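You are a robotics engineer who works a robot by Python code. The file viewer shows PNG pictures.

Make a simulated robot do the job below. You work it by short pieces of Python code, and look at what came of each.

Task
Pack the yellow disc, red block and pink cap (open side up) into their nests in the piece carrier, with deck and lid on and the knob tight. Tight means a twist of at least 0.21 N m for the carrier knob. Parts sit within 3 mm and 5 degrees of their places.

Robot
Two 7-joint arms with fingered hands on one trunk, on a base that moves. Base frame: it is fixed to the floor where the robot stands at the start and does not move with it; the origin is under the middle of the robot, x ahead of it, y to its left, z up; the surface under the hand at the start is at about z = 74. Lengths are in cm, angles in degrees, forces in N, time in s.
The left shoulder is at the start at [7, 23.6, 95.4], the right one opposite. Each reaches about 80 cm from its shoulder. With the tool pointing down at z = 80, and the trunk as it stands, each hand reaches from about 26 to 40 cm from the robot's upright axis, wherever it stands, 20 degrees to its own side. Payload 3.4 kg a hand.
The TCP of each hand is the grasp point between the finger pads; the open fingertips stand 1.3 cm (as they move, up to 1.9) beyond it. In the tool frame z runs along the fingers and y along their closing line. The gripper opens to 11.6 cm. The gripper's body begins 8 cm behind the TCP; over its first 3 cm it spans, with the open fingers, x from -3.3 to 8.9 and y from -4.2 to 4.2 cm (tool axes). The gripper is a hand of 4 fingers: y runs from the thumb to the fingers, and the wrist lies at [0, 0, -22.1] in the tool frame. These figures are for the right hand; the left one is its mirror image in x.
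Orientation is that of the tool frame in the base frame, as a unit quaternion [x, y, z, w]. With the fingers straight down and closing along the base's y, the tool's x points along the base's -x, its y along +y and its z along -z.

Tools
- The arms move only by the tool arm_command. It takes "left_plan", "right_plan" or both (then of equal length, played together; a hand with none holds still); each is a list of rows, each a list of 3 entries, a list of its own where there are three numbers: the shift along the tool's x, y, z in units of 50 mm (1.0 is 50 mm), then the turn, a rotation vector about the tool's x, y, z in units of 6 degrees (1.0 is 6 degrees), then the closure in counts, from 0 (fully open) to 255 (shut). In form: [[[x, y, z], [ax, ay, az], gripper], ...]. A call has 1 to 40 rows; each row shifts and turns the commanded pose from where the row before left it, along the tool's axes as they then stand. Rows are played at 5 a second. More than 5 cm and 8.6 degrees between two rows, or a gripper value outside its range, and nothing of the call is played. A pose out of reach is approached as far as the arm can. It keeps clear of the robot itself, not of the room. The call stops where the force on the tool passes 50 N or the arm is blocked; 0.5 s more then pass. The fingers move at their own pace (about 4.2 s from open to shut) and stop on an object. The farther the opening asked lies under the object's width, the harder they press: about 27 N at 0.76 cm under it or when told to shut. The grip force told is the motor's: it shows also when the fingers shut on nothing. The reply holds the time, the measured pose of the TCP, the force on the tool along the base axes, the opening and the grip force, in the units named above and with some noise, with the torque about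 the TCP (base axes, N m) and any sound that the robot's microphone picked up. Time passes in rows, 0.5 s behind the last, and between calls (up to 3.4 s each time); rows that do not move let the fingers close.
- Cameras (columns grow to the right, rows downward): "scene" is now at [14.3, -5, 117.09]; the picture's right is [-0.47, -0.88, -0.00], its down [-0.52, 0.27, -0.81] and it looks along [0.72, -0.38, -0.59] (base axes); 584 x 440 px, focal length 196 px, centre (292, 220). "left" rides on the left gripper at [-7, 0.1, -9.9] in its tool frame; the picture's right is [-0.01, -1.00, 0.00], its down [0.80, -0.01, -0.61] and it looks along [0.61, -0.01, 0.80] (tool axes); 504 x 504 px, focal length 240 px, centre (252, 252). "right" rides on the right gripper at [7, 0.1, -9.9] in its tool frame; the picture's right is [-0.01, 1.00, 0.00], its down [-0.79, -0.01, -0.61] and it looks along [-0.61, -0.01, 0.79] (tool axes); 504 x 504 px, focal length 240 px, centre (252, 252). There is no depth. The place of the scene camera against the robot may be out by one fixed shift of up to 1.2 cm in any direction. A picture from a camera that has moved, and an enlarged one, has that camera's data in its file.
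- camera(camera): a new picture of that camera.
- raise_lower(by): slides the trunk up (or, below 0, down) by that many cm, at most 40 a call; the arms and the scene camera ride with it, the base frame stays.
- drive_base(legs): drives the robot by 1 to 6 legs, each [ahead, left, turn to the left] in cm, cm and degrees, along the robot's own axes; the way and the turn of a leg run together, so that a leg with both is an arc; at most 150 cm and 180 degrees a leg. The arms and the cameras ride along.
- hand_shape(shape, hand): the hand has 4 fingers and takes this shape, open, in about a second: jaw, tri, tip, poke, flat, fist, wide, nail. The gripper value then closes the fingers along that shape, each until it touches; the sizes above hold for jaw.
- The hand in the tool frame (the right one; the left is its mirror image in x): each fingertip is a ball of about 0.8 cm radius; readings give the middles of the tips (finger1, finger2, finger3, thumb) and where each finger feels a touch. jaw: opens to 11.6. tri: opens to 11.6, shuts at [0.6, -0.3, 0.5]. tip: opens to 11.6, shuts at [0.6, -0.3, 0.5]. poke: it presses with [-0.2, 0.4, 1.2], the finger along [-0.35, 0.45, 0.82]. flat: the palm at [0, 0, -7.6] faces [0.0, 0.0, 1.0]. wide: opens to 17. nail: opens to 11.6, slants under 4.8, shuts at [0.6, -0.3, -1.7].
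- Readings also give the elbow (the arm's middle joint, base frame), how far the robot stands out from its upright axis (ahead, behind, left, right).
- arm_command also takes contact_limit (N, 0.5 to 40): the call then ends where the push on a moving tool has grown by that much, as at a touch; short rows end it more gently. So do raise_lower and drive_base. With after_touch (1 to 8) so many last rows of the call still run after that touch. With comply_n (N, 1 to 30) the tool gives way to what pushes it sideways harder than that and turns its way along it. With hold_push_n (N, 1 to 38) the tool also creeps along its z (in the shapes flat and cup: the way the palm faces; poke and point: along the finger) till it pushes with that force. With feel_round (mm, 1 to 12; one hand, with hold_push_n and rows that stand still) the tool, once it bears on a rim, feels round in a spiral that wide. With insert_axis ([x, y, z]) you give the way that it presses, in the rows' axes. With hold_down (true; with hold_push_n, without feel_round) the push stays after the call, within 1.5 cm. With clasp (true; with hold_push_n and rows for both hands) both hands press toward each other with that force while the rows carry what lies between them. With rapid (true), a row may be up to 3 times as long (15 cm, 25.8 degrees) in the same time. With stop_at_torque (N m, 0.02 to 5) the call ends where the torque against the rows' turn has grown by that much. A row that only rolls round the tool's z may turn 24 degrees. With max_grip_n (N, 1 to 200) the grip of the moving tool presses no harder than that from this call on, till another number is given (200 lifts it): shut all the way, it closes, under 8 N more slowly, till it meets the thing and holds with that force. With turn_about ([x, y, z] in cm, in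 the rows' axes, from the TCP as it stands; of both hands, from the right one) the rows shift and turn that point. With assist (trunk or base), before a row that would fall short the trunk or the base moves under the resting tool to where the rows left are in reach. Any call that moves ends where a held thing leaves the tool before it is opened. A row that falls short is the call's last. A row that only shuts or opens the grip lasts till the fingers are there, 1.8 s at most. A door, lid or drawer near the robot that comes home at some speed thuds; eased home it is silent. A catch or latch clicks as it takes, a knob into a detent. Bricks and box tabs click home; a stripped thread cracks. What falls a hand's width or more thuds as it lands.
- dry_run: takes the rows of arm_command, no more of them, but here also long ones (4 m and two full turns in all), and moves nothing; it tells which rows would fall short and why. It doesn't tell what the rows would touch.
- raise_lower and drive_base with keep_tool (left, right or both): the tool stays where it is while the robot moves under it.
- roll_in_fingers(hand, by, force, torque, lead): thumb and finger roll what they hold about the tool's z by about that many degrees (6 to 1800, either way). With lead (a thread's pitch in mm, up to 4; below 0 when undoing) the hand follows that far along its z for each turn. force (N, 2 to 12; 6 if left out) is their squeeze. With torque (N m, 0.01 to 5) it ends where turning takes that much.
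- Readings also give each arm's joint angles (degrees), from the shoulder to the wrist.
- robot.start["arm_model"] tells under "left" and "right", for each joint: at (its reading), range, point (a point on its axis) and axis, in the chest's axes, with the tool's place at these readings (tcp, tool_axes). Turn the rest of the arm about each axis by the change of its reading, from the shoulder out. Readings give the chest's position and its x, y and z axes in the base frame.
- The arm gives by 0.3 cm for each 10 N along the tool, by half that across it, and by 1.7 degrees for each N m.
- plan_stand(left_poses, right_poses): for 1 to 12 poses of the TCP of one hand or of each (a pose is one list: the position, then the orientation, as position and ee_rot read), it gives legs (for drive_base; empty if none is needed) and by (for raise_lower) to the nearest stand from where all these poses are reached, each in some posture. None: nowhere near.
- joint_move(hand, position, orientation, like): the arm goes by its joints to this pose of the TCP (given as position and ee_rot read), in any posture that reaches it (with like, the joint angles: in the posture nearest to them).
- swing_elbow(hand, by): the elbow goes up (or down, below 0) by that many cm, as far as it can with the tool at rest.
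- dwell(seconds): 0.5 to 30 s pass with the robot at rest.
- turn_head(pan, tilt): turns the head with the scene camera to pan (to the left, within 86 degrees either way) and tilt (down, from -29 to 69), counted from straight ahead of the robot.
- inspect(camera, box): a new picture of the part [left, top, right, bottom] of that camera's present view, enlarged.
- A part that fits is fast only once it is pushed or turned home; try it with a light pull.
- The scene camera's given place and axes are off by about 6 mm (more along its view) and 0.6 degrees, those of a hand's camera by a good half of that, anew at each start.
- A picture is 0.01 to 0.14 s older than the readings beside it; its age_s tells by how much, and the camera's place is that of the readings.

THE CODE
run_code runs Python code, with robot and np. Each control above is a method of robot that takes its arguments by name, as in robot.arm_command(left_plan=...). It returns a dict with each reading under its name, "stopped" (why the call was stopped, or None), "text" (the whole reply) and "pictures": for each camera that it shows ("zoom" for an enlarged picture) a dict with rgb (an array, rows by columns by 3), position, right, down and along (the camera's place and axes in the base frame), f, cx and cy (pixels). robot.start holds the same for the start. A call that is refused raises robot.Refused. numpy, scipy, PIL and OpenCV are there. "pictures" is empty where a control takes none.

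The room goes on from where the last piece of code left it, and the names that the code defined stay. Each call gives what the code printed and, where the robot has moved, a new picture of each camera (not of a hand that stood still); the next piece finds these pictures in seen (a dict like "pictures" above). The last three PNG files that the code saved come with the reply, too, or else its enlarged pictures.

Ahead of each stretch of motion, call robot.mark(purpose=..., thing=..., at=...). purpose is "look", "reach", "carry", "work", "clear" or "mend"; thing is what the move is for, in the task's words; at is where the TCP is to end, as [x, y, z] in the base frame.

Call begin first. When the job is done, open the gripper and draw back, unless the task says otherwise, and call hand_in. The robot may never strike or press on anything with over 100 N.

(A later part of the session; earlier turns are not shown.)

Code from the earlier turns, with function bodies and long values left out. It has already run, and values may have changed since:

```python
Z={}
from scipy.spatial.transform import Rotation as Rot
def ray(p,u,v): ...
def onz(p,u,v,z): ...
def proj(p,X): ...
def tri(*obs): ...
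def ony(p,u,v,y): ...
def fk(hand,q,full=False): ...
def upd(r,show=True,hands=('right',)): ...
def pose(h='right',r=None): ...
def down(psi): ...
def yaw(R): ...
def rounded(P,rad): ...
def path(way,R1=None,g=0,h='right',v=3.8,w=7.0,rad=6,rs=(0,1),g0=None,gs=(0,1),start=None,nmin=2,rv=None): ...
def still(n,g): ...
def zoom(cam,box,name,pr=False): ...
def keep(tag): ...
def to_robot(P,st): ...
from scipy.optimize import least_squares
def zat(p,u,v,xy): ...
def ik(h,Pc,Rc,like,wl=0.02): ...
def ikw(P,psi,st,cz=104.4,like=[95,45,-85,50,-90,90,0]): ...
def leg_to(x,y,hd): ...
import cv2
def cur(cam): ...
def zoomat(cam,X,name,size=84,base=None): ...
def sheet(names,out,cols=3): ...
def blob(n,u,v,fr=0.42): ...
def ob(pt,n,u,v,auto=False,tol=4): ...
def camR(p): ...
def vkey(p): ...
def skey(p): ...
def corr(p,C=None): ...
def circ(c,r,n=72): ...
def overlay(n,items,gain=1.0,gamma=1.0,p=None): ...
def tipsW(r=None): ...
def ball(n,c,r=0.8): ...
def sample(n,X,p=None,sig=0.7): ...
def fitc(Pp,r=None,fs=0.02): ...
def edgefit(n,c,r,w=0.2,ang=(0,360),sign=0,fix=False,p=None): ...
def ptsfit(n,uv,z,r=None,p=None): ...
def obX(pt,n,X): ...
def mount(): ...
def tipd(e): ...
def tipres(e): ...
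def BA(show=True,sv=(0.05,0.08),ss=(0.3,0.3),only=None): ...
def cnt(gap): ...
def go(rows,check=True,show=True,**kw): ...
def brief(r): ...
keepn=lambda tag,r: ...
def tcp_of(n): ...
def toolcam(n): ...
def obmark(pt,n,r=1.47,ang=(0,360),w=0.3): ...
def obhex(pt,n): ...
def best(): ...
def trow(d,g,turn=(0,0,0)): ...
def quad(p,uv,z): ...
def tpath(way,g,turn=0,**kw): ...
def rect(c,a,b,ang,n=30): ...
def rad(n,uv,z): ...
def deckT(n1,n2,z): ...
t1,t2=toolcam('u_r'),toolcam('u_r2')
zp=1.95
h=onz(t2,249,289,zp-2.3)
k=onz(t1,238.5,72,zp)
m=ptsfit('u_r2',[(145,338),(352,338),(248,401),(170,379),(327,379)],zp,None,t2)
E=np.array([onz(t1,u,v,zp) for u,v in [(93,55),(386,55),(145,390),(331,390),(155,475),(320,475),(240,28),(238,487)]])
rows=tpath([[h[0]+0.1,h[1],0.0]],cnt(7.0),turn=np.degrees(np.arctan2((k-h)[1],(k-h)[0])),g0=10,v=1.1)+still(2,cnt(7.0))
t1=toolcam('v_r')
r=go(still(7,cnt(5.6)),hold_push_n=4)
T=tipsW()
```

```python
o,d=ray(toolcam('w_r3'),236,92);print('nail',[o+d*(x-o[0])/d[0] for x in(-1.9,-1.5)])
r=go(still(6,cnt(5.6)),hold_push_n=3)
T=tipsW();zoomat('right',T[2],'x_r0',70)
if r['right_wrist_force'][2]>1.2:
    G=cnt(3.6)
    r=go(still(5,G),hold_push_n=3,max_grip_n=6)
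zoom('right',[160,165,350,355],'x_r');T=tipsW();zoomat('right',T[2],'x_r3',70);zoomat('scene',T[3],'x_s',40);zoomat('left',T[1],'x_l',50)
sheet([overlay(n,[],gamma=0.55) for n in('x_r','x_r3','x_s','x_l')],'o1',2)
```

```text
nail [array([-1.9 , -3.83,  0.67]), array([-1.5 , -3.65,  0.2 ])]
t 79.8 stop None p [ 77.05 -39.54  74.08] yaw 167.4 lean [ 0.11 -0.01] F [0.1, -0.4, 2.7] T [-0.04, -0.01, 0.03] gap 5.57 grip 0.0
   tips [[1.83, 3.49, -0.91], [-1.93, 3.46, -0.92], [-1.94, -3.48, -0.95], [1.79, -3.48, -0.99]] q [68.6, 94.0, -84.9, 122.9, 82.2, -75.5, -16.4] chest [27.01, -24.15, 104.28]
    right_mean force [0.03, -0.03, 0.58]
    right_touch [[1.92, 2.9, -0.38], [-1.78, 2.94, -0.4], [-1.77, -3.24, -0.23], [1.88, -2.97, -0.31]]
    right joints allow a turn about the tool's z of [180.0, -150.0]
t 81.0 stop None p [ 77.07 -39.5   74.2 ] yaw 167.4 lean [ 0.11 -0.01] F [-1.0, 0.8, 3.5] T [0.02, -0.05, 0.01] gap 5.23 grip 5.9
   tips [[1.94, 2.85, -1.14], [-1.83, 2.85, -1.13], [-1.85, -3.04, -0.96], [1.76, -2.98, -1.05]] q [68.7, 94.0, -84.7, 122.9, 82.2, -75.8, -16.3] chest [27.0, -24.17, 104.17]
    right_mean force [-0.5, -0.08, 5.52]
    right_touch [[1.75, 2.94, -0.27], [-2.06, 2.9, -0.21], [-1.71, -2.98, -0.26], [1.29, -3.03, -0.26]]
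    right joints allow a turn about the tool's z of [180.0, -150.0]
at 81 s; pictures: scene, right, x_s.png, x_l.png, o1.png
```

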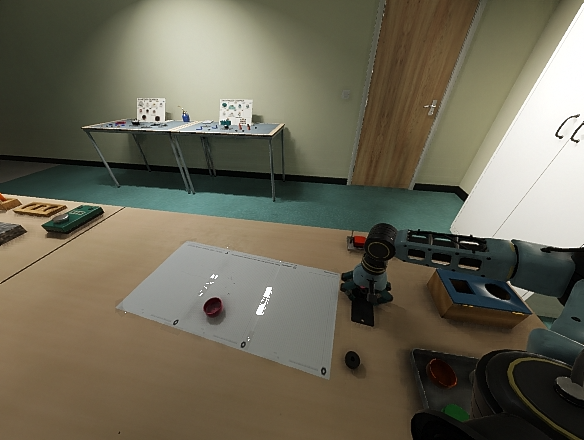

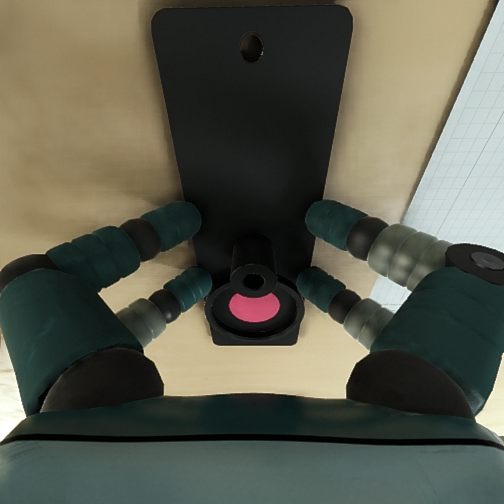

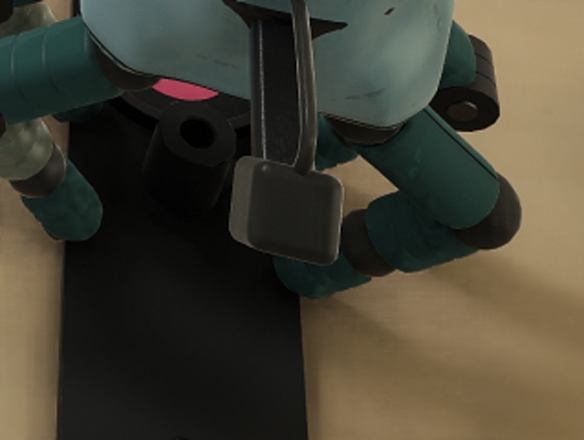

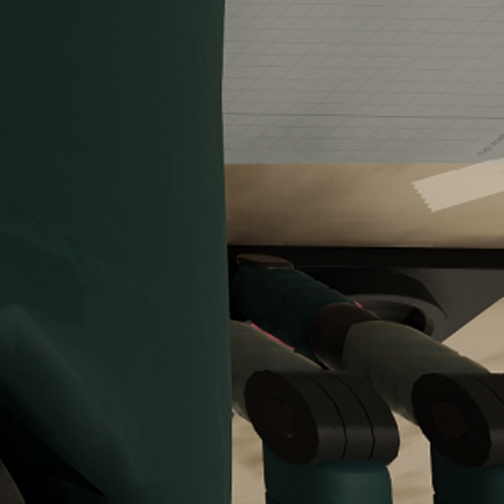

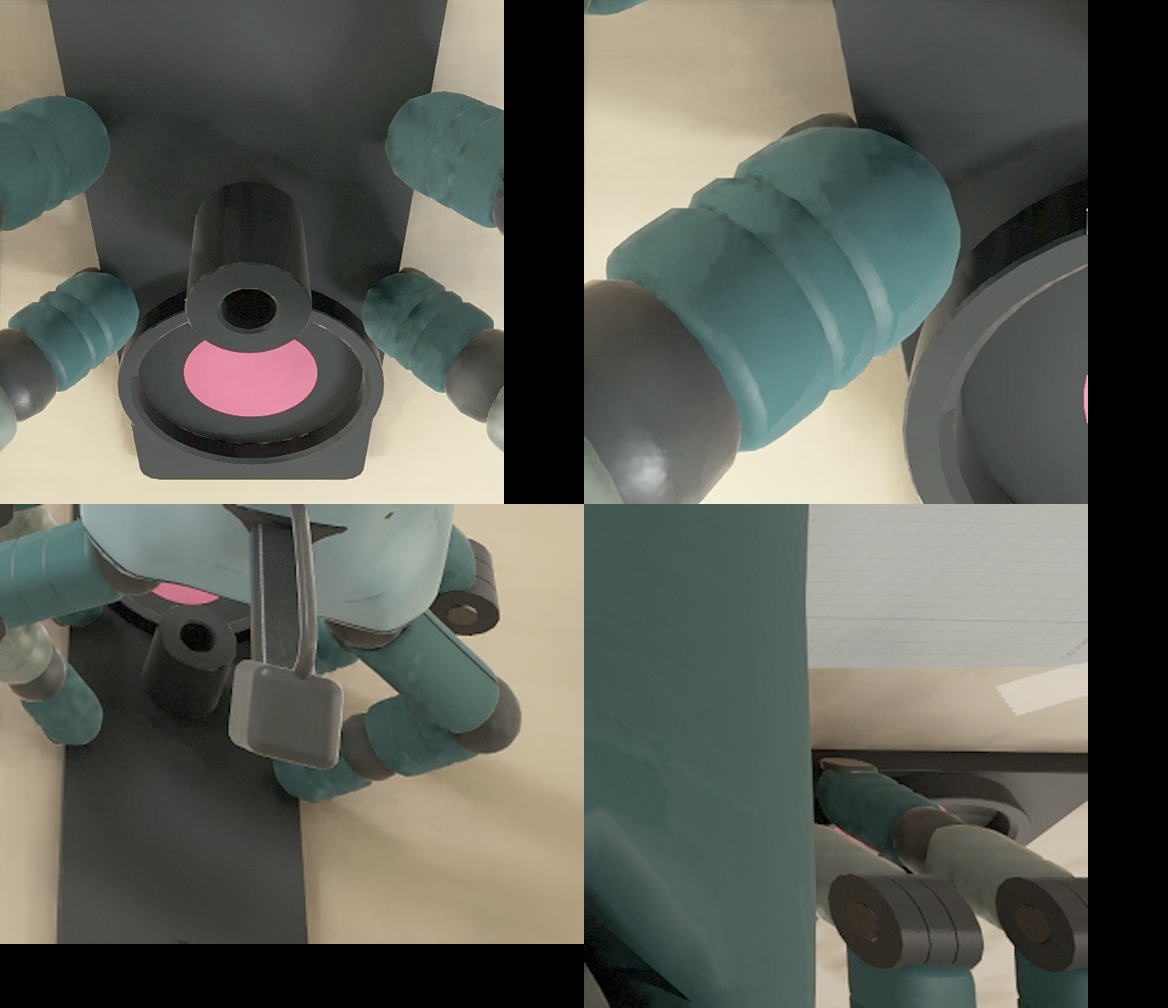

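```python
robot.mark(purpose='carry',thing='deck',at=[98.76,-47.63,77.6])
r=go([trow([0,0,-0.3],G),trow([0,0,-0.5],G),trow([0,0,-0.5],G)])
zoom('right',[160,165,350,355],'y_r');T=tipsW();zoomat('right',T[2],'y_r3',70);zoomat('scene',T[3],'y_s',40);zoomat('left',T[1],'y_l',50)
sheet([overlay(n,[],gamma=0.55) for n in('y_r','y_r3','y_s','y_l')],'o1',2)
```

```text
t 82.1 stop None p [ 77.05 -39.59  75.34] yaw 167.5 lean [ 0.11 -0.01] F [-0.5, 0.5, -1.2] T [0.0, 0.0, -0.01] gap 5.23 grip 6.3
   tips [[1.94, 2.85, -1.14], [-1.83, 2.85, -1.13], [-1.85, -3.04, -0.96], [1.76, -2.98, -1.05]] q [69.5, 94.8, -83.3, 123.7, 83.6, -77.6, -16.7] chest [27.09, -24.06, 104.23]
    right_touch [[1.78, 2.93, -0.19], [-1.97, 2.88, -0.13], [-1.74, -2.99, -0.27], [1.32, -2.98, -0.21]]
    right joints allow a turn about the tool's z of [180.0, -150.0]
at 82 s; pictures: scene, right, y_s.png, y_l.png, o1.png
```

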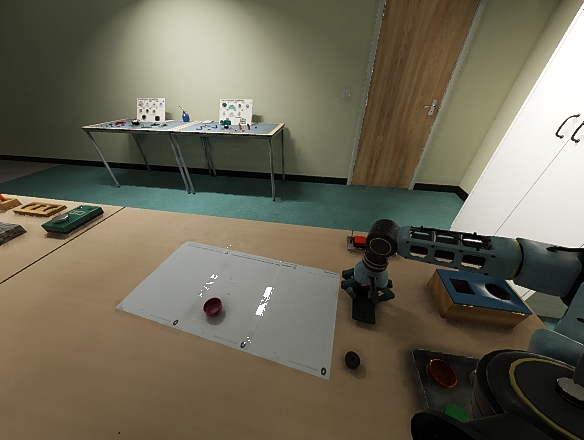

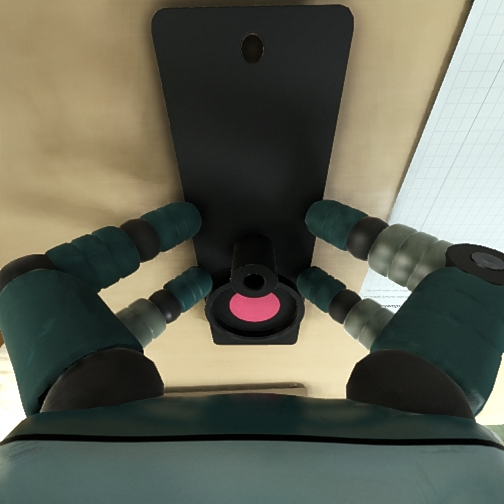

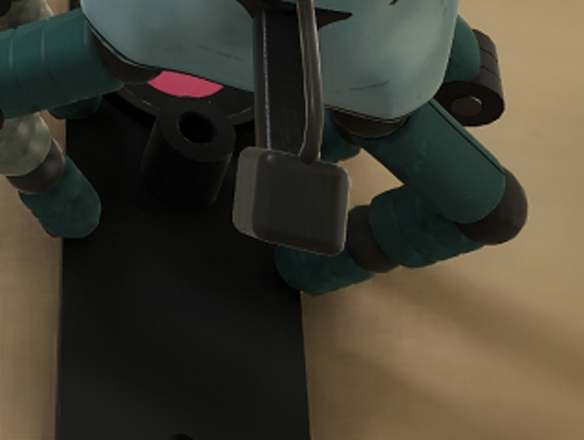

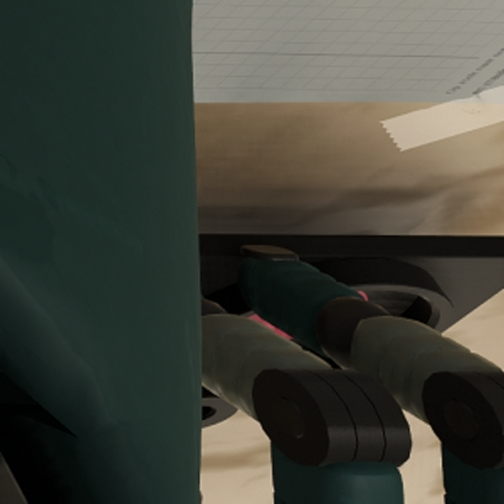

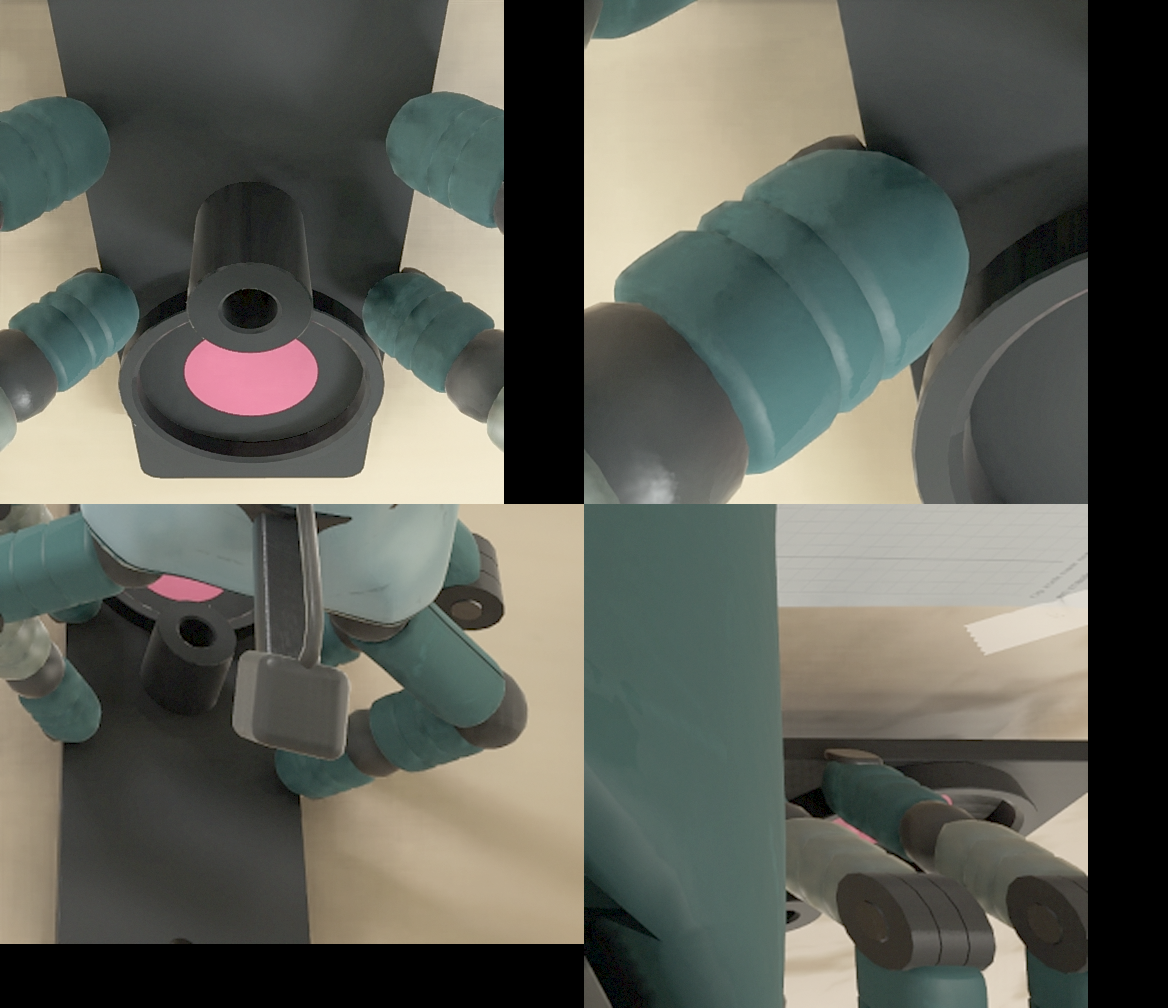

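```python
def pinkc(n):
    im=Z[n]['rgb'].astype(float);w=np.clip((im[...,0]-im[...,1]-20)/60,0,1)*(im[...,2]>im[...,1]);w[:250]=0;w[:,:150]=0;w[:,350:]=0
    yy,xx=np.mgrid[:504,:504];return np.round([(w*xx).sum()/w.sum(),(w*yy).sum()/w.sum(),w.sum()],2)
def faredge(n,v0=460,v1=495):
    im=Z[n]['rgb'].astype(float).sum(2)[v0:v1,200:300].mean(1);g=np.clip(np.diff(im),0,None)**2;return round(float((g*np.arange(len(g))).sum()/g.sum()+v0),2)
zoom('right',[160,165,350,355],'y_r1')
r=upd(robot.dwell(seconds=1.5),False);brief(r)
zoom('right',[160,165,350,355],'z_r');zoom('right',[140,0,365,225],'z_r2');zoom('right',[210,5,294,89],'z_r3');zoom('right',[200,235,310,345],'z_r4')
for n in('x_r','y_r','y_r1','z_r'): print(n,pinkc(n),faredge(n))
sheet([overlay(n,[],gamma=0.55) for n in('z_r','z_r2','z_r3','z_r4')],'o1',2)
```

```text
t 83.6 stop None p [ 77.07 -39.59  75.35] yaw 167.5 lean [ 0.11 -0.01] F [0.7, 0.5, -1.3] T [0.01, -0.01, 0.0] gap 5.15 grip 6.3
   tips [[1.94, 2.85, -1.14], [-1.83, 2.85, -1.13], [-1.85, -3.04, -0.96], [1.76, -2.98, -1.05]] q [69.5, 94.8, -83.2, 123.6, 83.6, -77.6, -16.7] chest [27.09, -24.06, 104.23]
    right_mean force [0.06, -0.15, -0.57]
    right_touch [[1.78, 2.88, -0.18], [-1.92, 2.88, -0.19], [-1.81, -3.0, -0.23], [1.4, -3.04, -0.23]]
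x_r [ 250.32  378.25 7875.95] 478.86
y_r [ 250.72  377.6  7774.  ] 477.13
y_r1 [ 250.72  377.6  7747.5 ] 477.14
z_r [ 250.57  376.99 7591.6 ] 475.55
at 84 s; pictures: scene, z_r3.png, z_r4.png, o1.png
```

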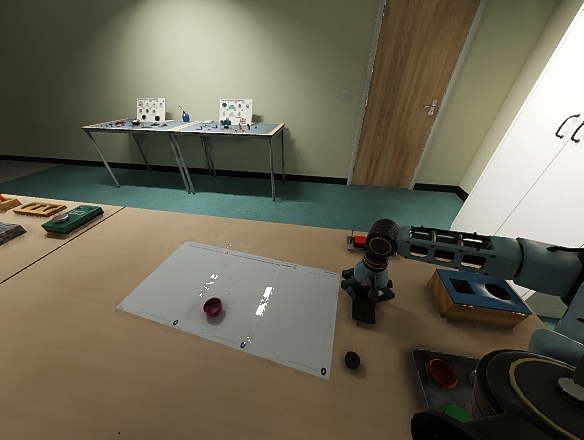

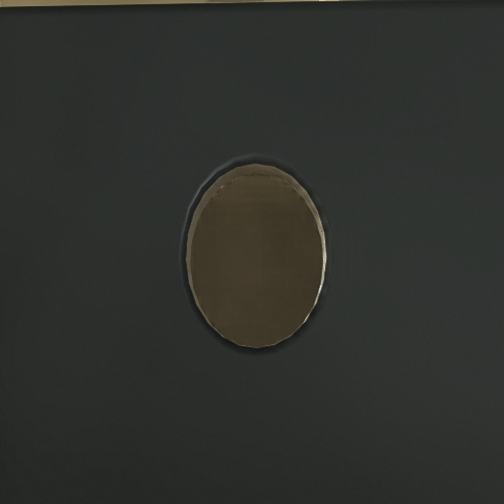

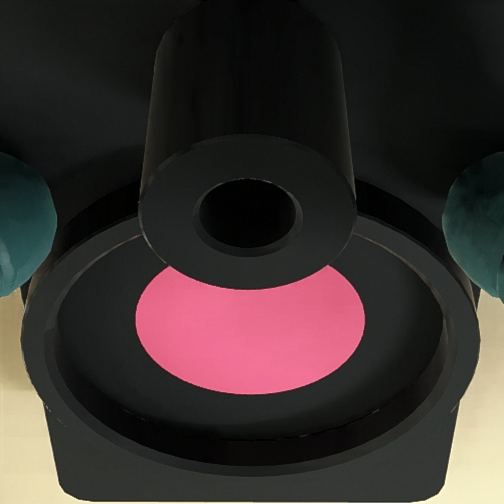

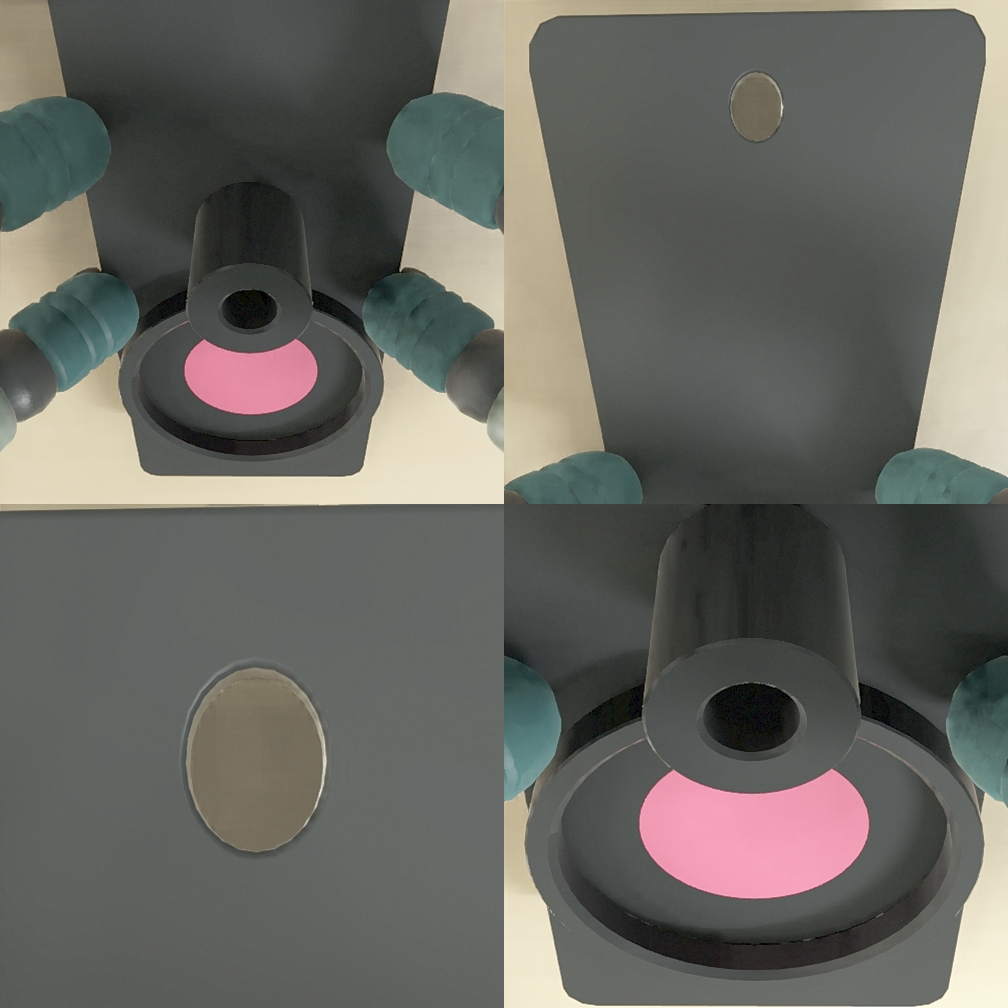

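```python
def edge1(prof):
    g=np.abs(np.diff(prof));k=int(np.argmax(g));a,b=max(k-2,0),min(k+3,len(g));w=g[a:b]**1.5
    return (w*np.arange(a,b)).sum()/w.sum()+1.0
def sides(n,v,ul,ur,W=5.85,hw=3):
    im=Z[n]['rgb'].astype(float).sum(2);tc=toolcam(n);L_=[];R_=[]
    for vv in range(v-hw,v+hw+1):
        L_.append(edge1(im[vv,ul-8:ul+8])+ul-8);R_.append(edge1(im[vv,ur-8:ur+8])+ur-8)
    a,b=onz(tc,np.mean(L_),v+.5,0),onz(tc,np.mean(R_),v+.5,0);o=tc['position'];s=W/abs(a[1]-b[1])
    return np.round(o+s*((a+b)/2-o),3).tolist()
for n in('x_r','y_r','y_r1','z_r'):
    im=Z[n]['rgb'].astype(float)
    print(n,sides(n,8,50,446),sides(n,70,62,434),sides(n,235,94,406),sides(n,445,137,367),'hub far edge',round(edge1(im[345:362,240:258,0].mean(1))+345,2),'pink far',round(edge1(im[405:425,242:260,0].mean(1))+405,2))
T=tipsW();zoomat('right',T[2]+[0,0,-.8],'z_a',30);zoomat('right',T[1]+[0,0,-.8],'z_b',30);zoomat('left',T[1]+[0,0,-.8],'z_l',20);zoomat('scene',T[0]+[0,0,-.8],'z_s',16)
sheet([overlay(n,[],gamma=0.45) for n in('z_a','z_b','z_l','z_s')],'o1',2)
```

```text
x_r [3.783, -0.031, -0.24] [2.82, -0.029, -0.235] [-0.444, -0.017, -0.219] [-7.113, 0.005, -0.198] hub far edge 352.9 pink far 416.35
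y_r [3.787, -0.019, -0.253] [2.825, -0.018, -0.247] [-0.45, -0.006, -0.212] [-7.175, 0.011, -0.156] hub far edge 352.85 pink far 415.29
y_r1 [3.787, -0.019, -0.253] [2.825, -0.019, -0.247] [-0.45, -0.006, -0.212] [-7.175, 0.012, -0.156] hub far edge 352.86 pink far 415.29
z_r [3.795, -0.009, -0.281] [2.833, -0.008, -0.266] [-0.448, -0.003, -0.215] [-7.246, 0.005, -0.108] hub far edge 353.16 pink far 414.18
at 84 s; pictures: z_l.png, z_s.png, o1.png
```

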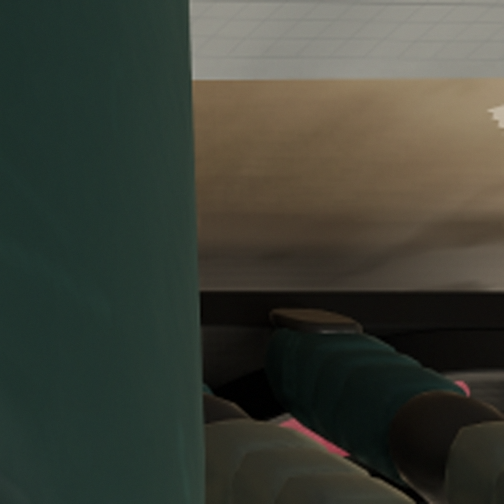

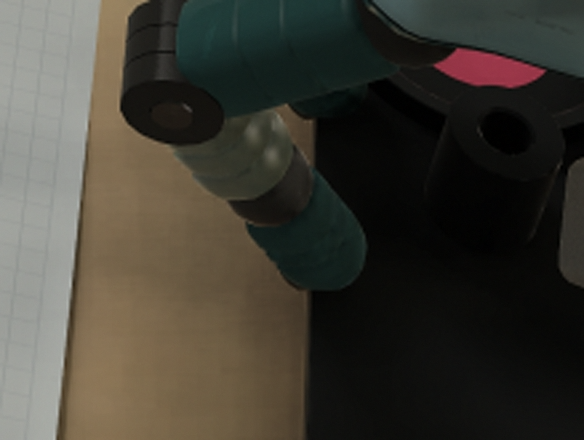

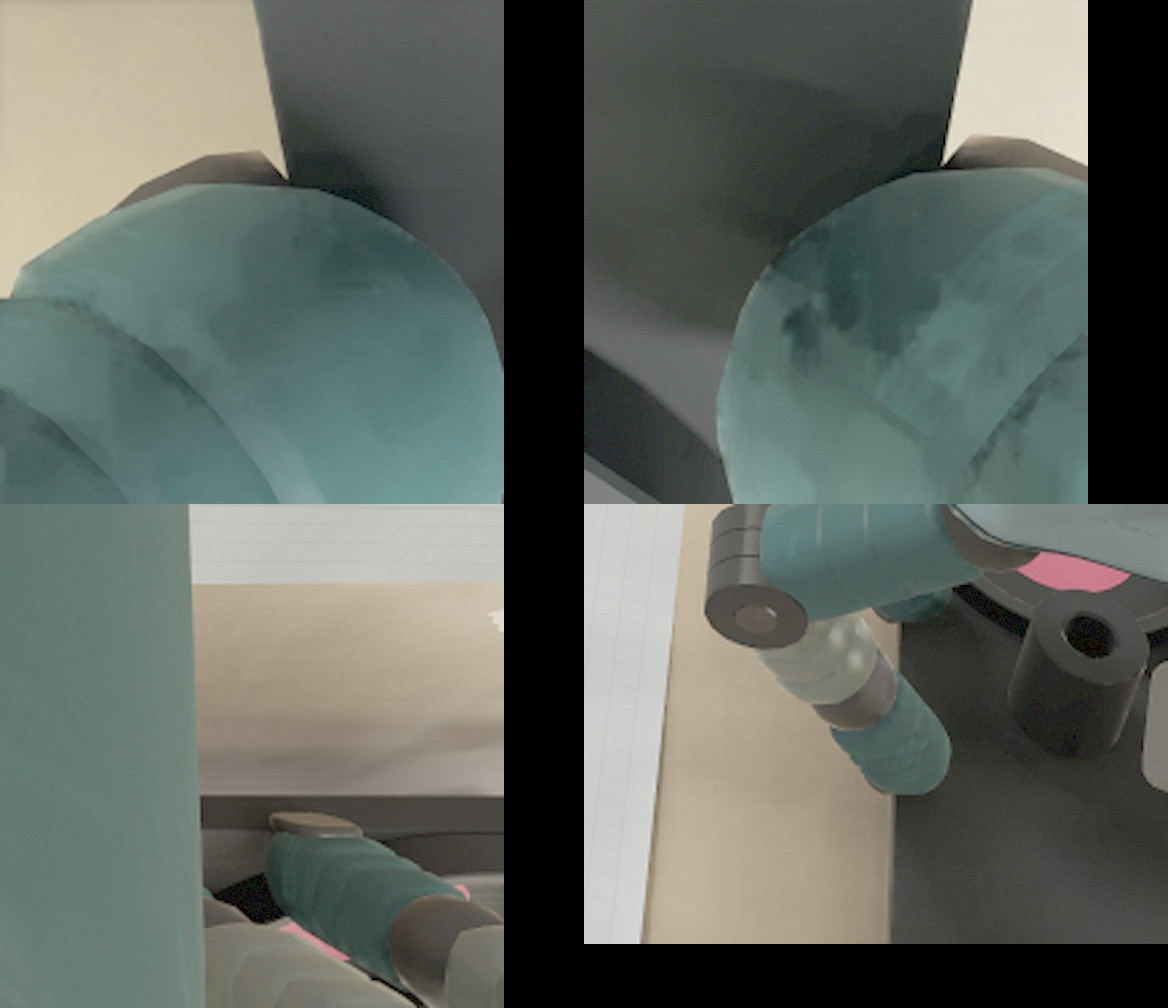

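```python
def shift(n0,n1,box):
    l,t,r_,b=box
    def feat(n):
        im=Z[n]['rgb'].astype(np.float32)[t:b,l:r_];return cv2.GaussianBlur(np.clip((im[...,1]-im[...,0]-2)/8,0,1),(0,0),1.2)
    W=np.eye(2,3,dtype=np.float32)
    cc,W=cv2.findTransformECC(feat(n0),feat(n1),W,cv2.MOTION_TRANSLATION,(3,200,1e-7),None,1);return W[:,2].round(2).tolist()
boxes={'thumb':(10,80,125,230),'f1':(375,80,495,230),'f3':(40,255,150,385),'f2':(355,255,465,385)}
for k,bx in boxes.items(): print(k,shift('x_r','y_r',bx),shift('y_r','y_r1',bx),shift('y_r','z_r',bx))
tc=toolcam('z_r')
for P in ([1.9,-2.9,-1],[-1.9,-2.9,-1]): print('px per cm z',proj(tc,np.array(P)+[0,0,.1])*10-proj(tc,P)*10,'per cm y',proj(tc,np.array(P)+[0,.1,0])*10-proj(tc,P)*10)
D=np.clip(128+4*(Z['z_r']['rgb'].astype(float)-Z['y_r']['rgb']),0,255).astype(np.uint8);D2=np.clip(128+4*(Z['y_r']['rgb'].astype(float)-Z['x_r']['rgb']),0,255).astype(np.uint8)
sheet([D2,D],'o1')
```

```text
thumb [0.10999999940395355, 0.8500000238418579] [-0.14000000059604645, 0.05999999865889549] [0.4300000071525574, -0.18000000715255737]
f1 [0.4099999964237213, 0.009999999776482582] [0.07999999821186066, -0.0] [0.7400000095367432, 0.8600000143051147]
f3 [0.3100000023841858, 0.3700000047683716] [-0.009999999776482582, -0.009999999776482582] [-0.009999999776482582, -0.05000000074505806]
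f2 [0.3499999940395355, -0.18000000715255737] [0.07000000029802322, 0.1899999976158142] [0.05999999865889549, 0.15000000596046448]
px per cm z [ 14.93 -31.73] per cm y [63.88 -0.3 ]
px per cm z [  9.81 -37.06] per cm y [51.91 -0.06]
at 84 s; pictures: o1.png
```

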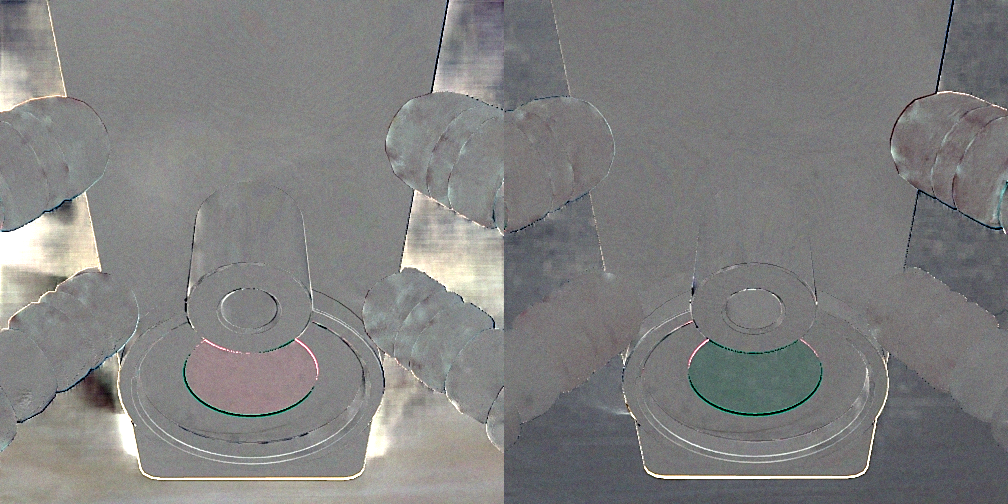

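```python
def m_circ(c,r,a0=0,a1=360,n=40):
    a=np.radians(np.linspace(a0,a1,n));N=np.c_[np.cos(a),np.sin(a),0*a];return np.c_[np.array(c)+r*N,N]
def m_line(a,b,n=20):
    a,b=np.array(a,float),np.array(b,float);d=(b-a)/np.linalg.norm(b-a);N=np.cross(d,[0,0,1]);t=np.linspace(0,1,n)[:,None]
    return np.c_[a+t*(b-a),np.tile(N,(n,1))]
def xf(x,P): return Rot.from_rotvec(np.radians(x[3:6])).apply(P)+x[:3]
def fit6(models,x0,ws=(0.25,0.12,0.06),free=(0,1,2,3,4,5),thr=1.5):
    x=np.array(x0,float);free=list(free)
    for w in ws:
        D=[]
        for n,M in models:
            tc=toolcam(n);t=np.linspace(-w,w,41)
            X=xf(x,(M[:,None,:3]+t[None,:,None]*M[:,None,3:]).reshape(-1,3)).reshape(len(M),41,3)
            Sx=sample(n,X,tc);g=np.linalg.norm(np.gradient(Sx,axis=1),axis=2);ok=~np.isnan(g).any(1);g=np.nan_to_num(g);k=g.argmax(1)
            ok&=(g.max(1)/(t[1]-t[0])*0.02>thr)&(k>0)&(k<40)
            uv=proj(tc,X[np.arange(len(M)),k]);tg=proj(tc,xf(x,M[:,:3]+0.01*np.cross(M[:,3:],[0,0,1])))-proj(tc,xf(x,M[:,:3]));nn=np.c_[tg[:,1],-tg[:,0]];nn/=np.linalg.norm(nn,axis=1)[:,None]
            D.append((tc,M[ok,:3],uv[ok],nn[ok]))
        def f(y):
            xx=x.copy();xx[free]=y
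            return np.concatenate([((proj(tc,xf(xx,P))-uv)*nn).sum(1)*700/tc['f'] for tc,P,uv,nn in D if len(P)])
        s=least_squares(f,x[free],loss='cauchy',f_scale=1.0 if w<0.2 else 3);x[free]=s.x
    return x,round(float(np.median(np.abs(s.fun))),2),len(s.fun)
# deck model: origin on the hub's axis in the plate's top, z down
HW,HL,HD=2.925,8.45,7.53
DK=np.vstack([m_line([3,HW,0],[7.8,HW,0]),m_line([3,-HW,0],[7.8,-HW,0]),m_line([-.8,HW,0],[0,HW,0],5),m_line([-.8,-HW,0],[0,-HW,0],5),m_line([-7.8,HW,0],[-6.8,HW,0],10),m_line([-7.8,-HW,0],[-6.8,-HW,0],10),
  m_line([HL,-2.3,0],[HL,2.3,0]),m_line([-HL,-2.3,0],[-HL,2.3,0]),m_circ([-4.24,0,-.01],1.5,80,280),m_circ([0,0,-2.3],0.99,135,225,20)])
for ns,x0 in [(('p_r','p_r2'),[0.46,0.26,7.5,0,0,0]),(('u_r',),[-5.72,0,1.95,0,0,0]),(('v_r',),[-0.1,0,1.9,0,0,0]),(('w_r',),[-0.1,0,0.1,0,0,0]),(('x_r',),[-0.1,0,-0.2,0,0,0]),(('y_r',),[-0.1,0,-0.2,0,0.5,0]),(('z_r',),[-0.1,0,-0.2,0,0.9,0]),(('z_r','z_r2','z_r4'),[-0.1,0,-0.2,0,0.9,0])]:
    xD,e,k=fit6([(n,DK) for n in ns],x0);print(ns,xD,e,k)
tc=toolcam('z_r3');print('hole',edgefit('z_r3',xf(xD,[HD,0,0.05]),0.35,w=0.1,p=tc),xf(xD,[HD,0,0.05]))
print('bore',ptsfit('z_r4',[(193,216),(302,216),(247,256),(247,178)],xf(xD,[0,0,-2.3])[2],None,toolcam('z_r4')),xf(xD,[0,0,-2.3]))
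sheet([overlay(n,[xf(xD,DK[:,:3]),xf(xD,circ([HD,0,0],.35))],gamma=0.55,p=toolcam(n)) for n in('z_r','z_r2','z_r4')],'o1')
```

```text
('p_r', 'p_r2') [0.46 0.26 7.48 0.16 0.1  0.04] 0.37 162
('u_r',) [-5.59 -0.02  1.86  0.   -0.09  0.37] 0.31 170
('v_r',) [-0.08  0.03  1.9   0.   -0.2  -0.16] 0.23 113
('w_r',) [-0.12  0.03  0.12  0.01 -0.06 -0.19] 0.22 118
('x_r',) [-0.13 -0.02 -0.22 -0.04 -0.04 -0.2 ] 0.26 119
('y_r',) [-0.13 -0.   -0.22  0.2   0.26 -0.18] 0.33 119
('z_r',) [-0.13 -0.01 -0.23 -0.3   0.59 -0.05] 0.29 120
('z_r', 'z_r2', 'z_r4') [-0.12 -0.01 -0.23 -0.18  0.62 -0.08] 0.31 245
hole (array([ 7.35, -0.02, -0.27]), 0.349, 0.001) [ 7.41 -0.02 -0.27]
bore (array([-0.17, -0.01, -2.53]), 0.4898119124649138, 0.0016823674262272659) [-0.14 -0.01 -2.53]
at 84 s; pictures: o1.png
```

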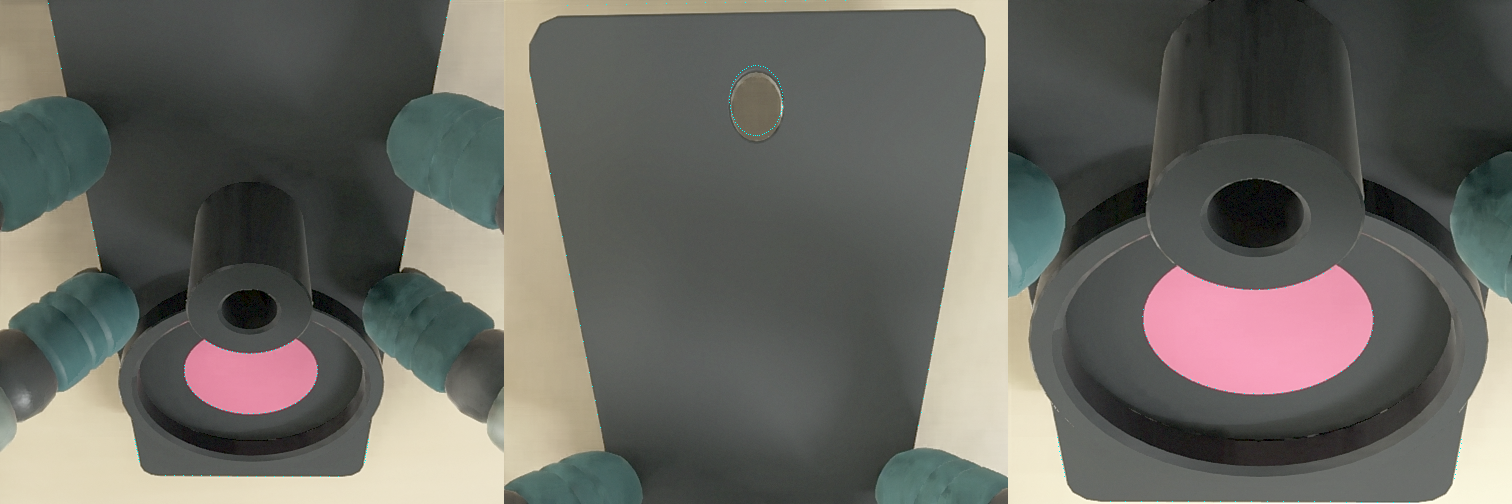

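```python
HD=7.48
DK=np.vstack([m_line([3,HW,0],[7.7,HW,0]),m_line([3,-HW,0],[7.7,-HW,0]),m_line([-.8,HW,0],[0,HW,0],5),m_line([-.8,-HW,0],[0,-HW,0],5),m_line([-7.8,HW,0],[-6.8,HW,0],10),m_line([-7.8,-HW,0],[-6.8,-HW,0],10),
  m_line([8.31,-2.3,0],[8.31,2.3,0]),m_line([-HL,-2.3,0],[-HL,2.3,0]),m_circ([-4.24,0,-.01],1.5,80,280),m_circ([0,0,-2.3],0.99,135,225,20)])
def tcp_for(xT,Pw,psi):
    R=down(psi)*Rot.from_rotvec(np.radians(xT[3:])).inv();return np.array(Pw)-R.apply(xT[:3]),R
Pt,Rt=tcp_for(xD,[98.77,-47.63,84.5],83.0);print(Pt)
s=best()
robot.mark(purpose='carry',thing='deck',at=[Pt[0],Pt[1],77.6])
rows=path([[s[0][0]+2,s[0][1]-0.5,85.8],Pt+[-1.0,0.3,1.6],Pt],Rt,G,start=s,rad=6,rs=(0.05,0.92),v=2.6,w=7.0);print(len(rows))
r=go(rows)
def lookdeck(tag,x0):
    zoom('right',[160,165,350,355],tag+'_r');zoom('right',[140,0,365,225],tag+'_r2');zoom('right',[210,5,294,89],tag+'_r3');zoom('right',[200,235,310,345],tag+'_r4');zoom('scene',[325,195,422,268],tag+'_s')
    x,e,k=fit6([(tag+n,DK) for n in('_r','_r2','_r4')],x0);print('deck in hand',x,e,k)
    sheet([overlay(tag+'_r3',[],gamma=0.6),overlay(tag+'_r4',[],gamma=0.55),overlay(tag+'_s',[],gamma=0.7)],'o1');return x
xD=lookdeck('aa',xD);s=best();print(s[0],yaw(s[1]))
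```

```text
[ 98.79 -47.52  84.26]
17
t 87.5 stop None p [ 98.69 -47.65  84.28] yaw 82.9 lean [-0.44 -0.54] F [0.6, 0.7, -1.1] T [-0.01, -0.01, -0.03] gap 5.16 grip 6.0
   tips [[1.94, 2.85, -1.14], [-1.83, 2.85, -1.13], [-1.93, -2.98, -1.1], [1.76, -2.98, -1.05]] q [82.3, 66.1, -72.2, 54.5, 80.9, -97.4, 25.4] chest [27.23, -24.17, 104.28]
    right_touch [[1.86, 2.97, -0.24], [-1.94, 2.89, -0.2], [-1.8, -2.96, -0.23], [1.28, -3.02, -0.15]]
    right joints allow a turn about the tool's z of [140.0, -190.0]
deck in hand [-0.07  0.   -0.27 -0.54 -0.19 -0.08] 0.42 259
[ 98.52 -47.6   84.19] 82.83916383399752
at 87 s; pictures: scene, right, aa_r4.png, aa_s.png, o1.png
```

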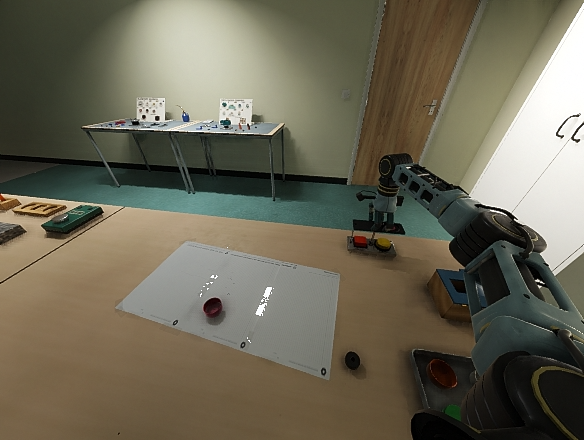

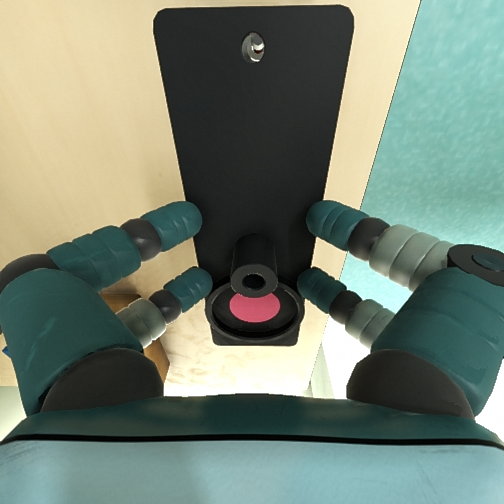

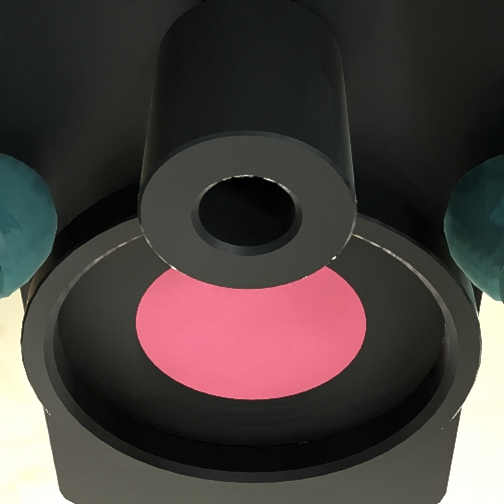

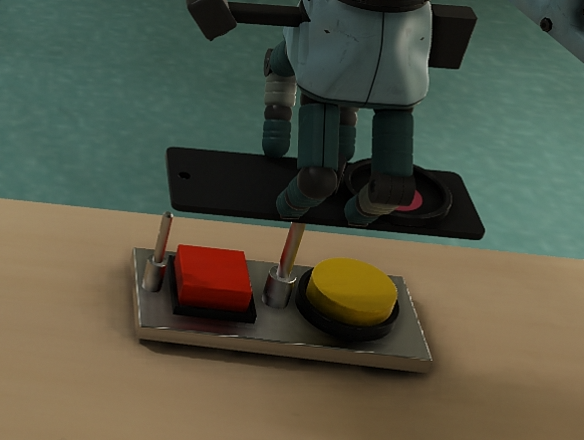

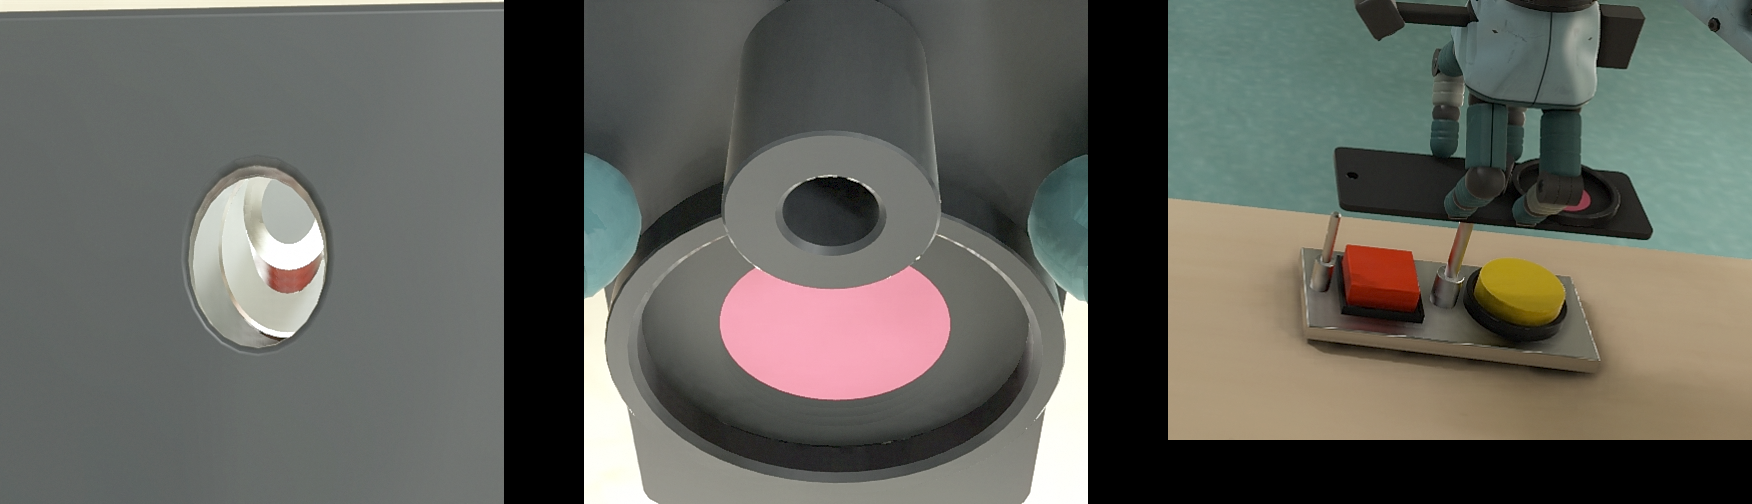

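```python
def align(tag,xT,pin_uv,dz,zpin=81.25,psi=82.9,hd=None):
    p,R=best();tc=toolcam(tag+'_r3');hd=hd or HD
    hole=edgefit(tag+'_r3',xf(xT,[hd,0,0.2]),0.35,w=0.1,p=tc);print('hole',hole,xf(xT,[hd,0,0.2]))
    o,d=ray(tc,*pin_uv);o,d=p+R.apply(o),R.apply(d);pinW=o+d*(zpin-o[2])/d[2]
    holeW=p+R.apply(hole[0]);orgW=p+R.apply(xT[:3]);Rd=R*Rot.from_rotvec(np.radians(xT[3:]))
    print('pin',pinW,'hole',holeW,'origin',orgW,'part yaw %.2f'%yaw(Rd),'lean',np.degrees(Rd.as_matrix()[:2,2]))
    hl=Rd.inv().apply(holeW-orgW)
    tgt=pinW-down(psi).apply(hl);tgt[2]=orgW[2]-dz
    Pt,Rt=tcp_for(xT,tgt,psi);print('move',Pt-p,'turn',np.degrees((R.inv()*Rt).as_rotvec()))
    return (p,R),Pt,Rt
s,Pt,Rt=align('aa',xD,(288,211),0.55)
r=go(path([Pt],Rt,G,start=s,nmin=3))
xD=lookdeck('ab',xD)
```

```text
hole (array([ 7.34, -0.01, -0.05]), 0.335, 0.004) [ 7.41 -0.01 -0.05]
pin [ 99.64 -39.94  81.25] hole [ 99.43 -40.31  84.16] origin [ 98.52 -47.67  84.47] part yaw 82.92 lean [ 0.04 -0.8 ]
move [ 0.21  0.37 -0.55] turn [0.14 0.79 0.02]
t 89.1 stop None p [ 98.75 -47.27  83.85] yaw 82.9 lean [-0.55  0.28] F [-0.8, 0.2, -1.3] T [-0.02, 0.02, 0.01] gap 5.15 grip 6.0
   tips [[1.94, 2.85, -1.14], [-1.9, 3.0, -1.12], [-1.87, -2.89, -1.12], [1.76, -2.98, -1.05]] q [81.7, 65.5, -71.9, 53.6, 81.4, -96.6, 25.2] chest [27.23, -24.17, 104.28]
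    right_touch [[1.7, 2.82, -0.15], [-2.02, 3.02, -0.25], [-1.7, -2.92, -0.18], [1.28, -3.02, -0.17]]
    right joints allow a turn about the tool's z of [140.0, -190.0]
deck in hand [-0.08  0.01 -0.27 -0.37  0.01 -0.19] 0.43 259
at 89 s; pictures: scene, right, ab_r4.png, ab_s.png, o1.png
```

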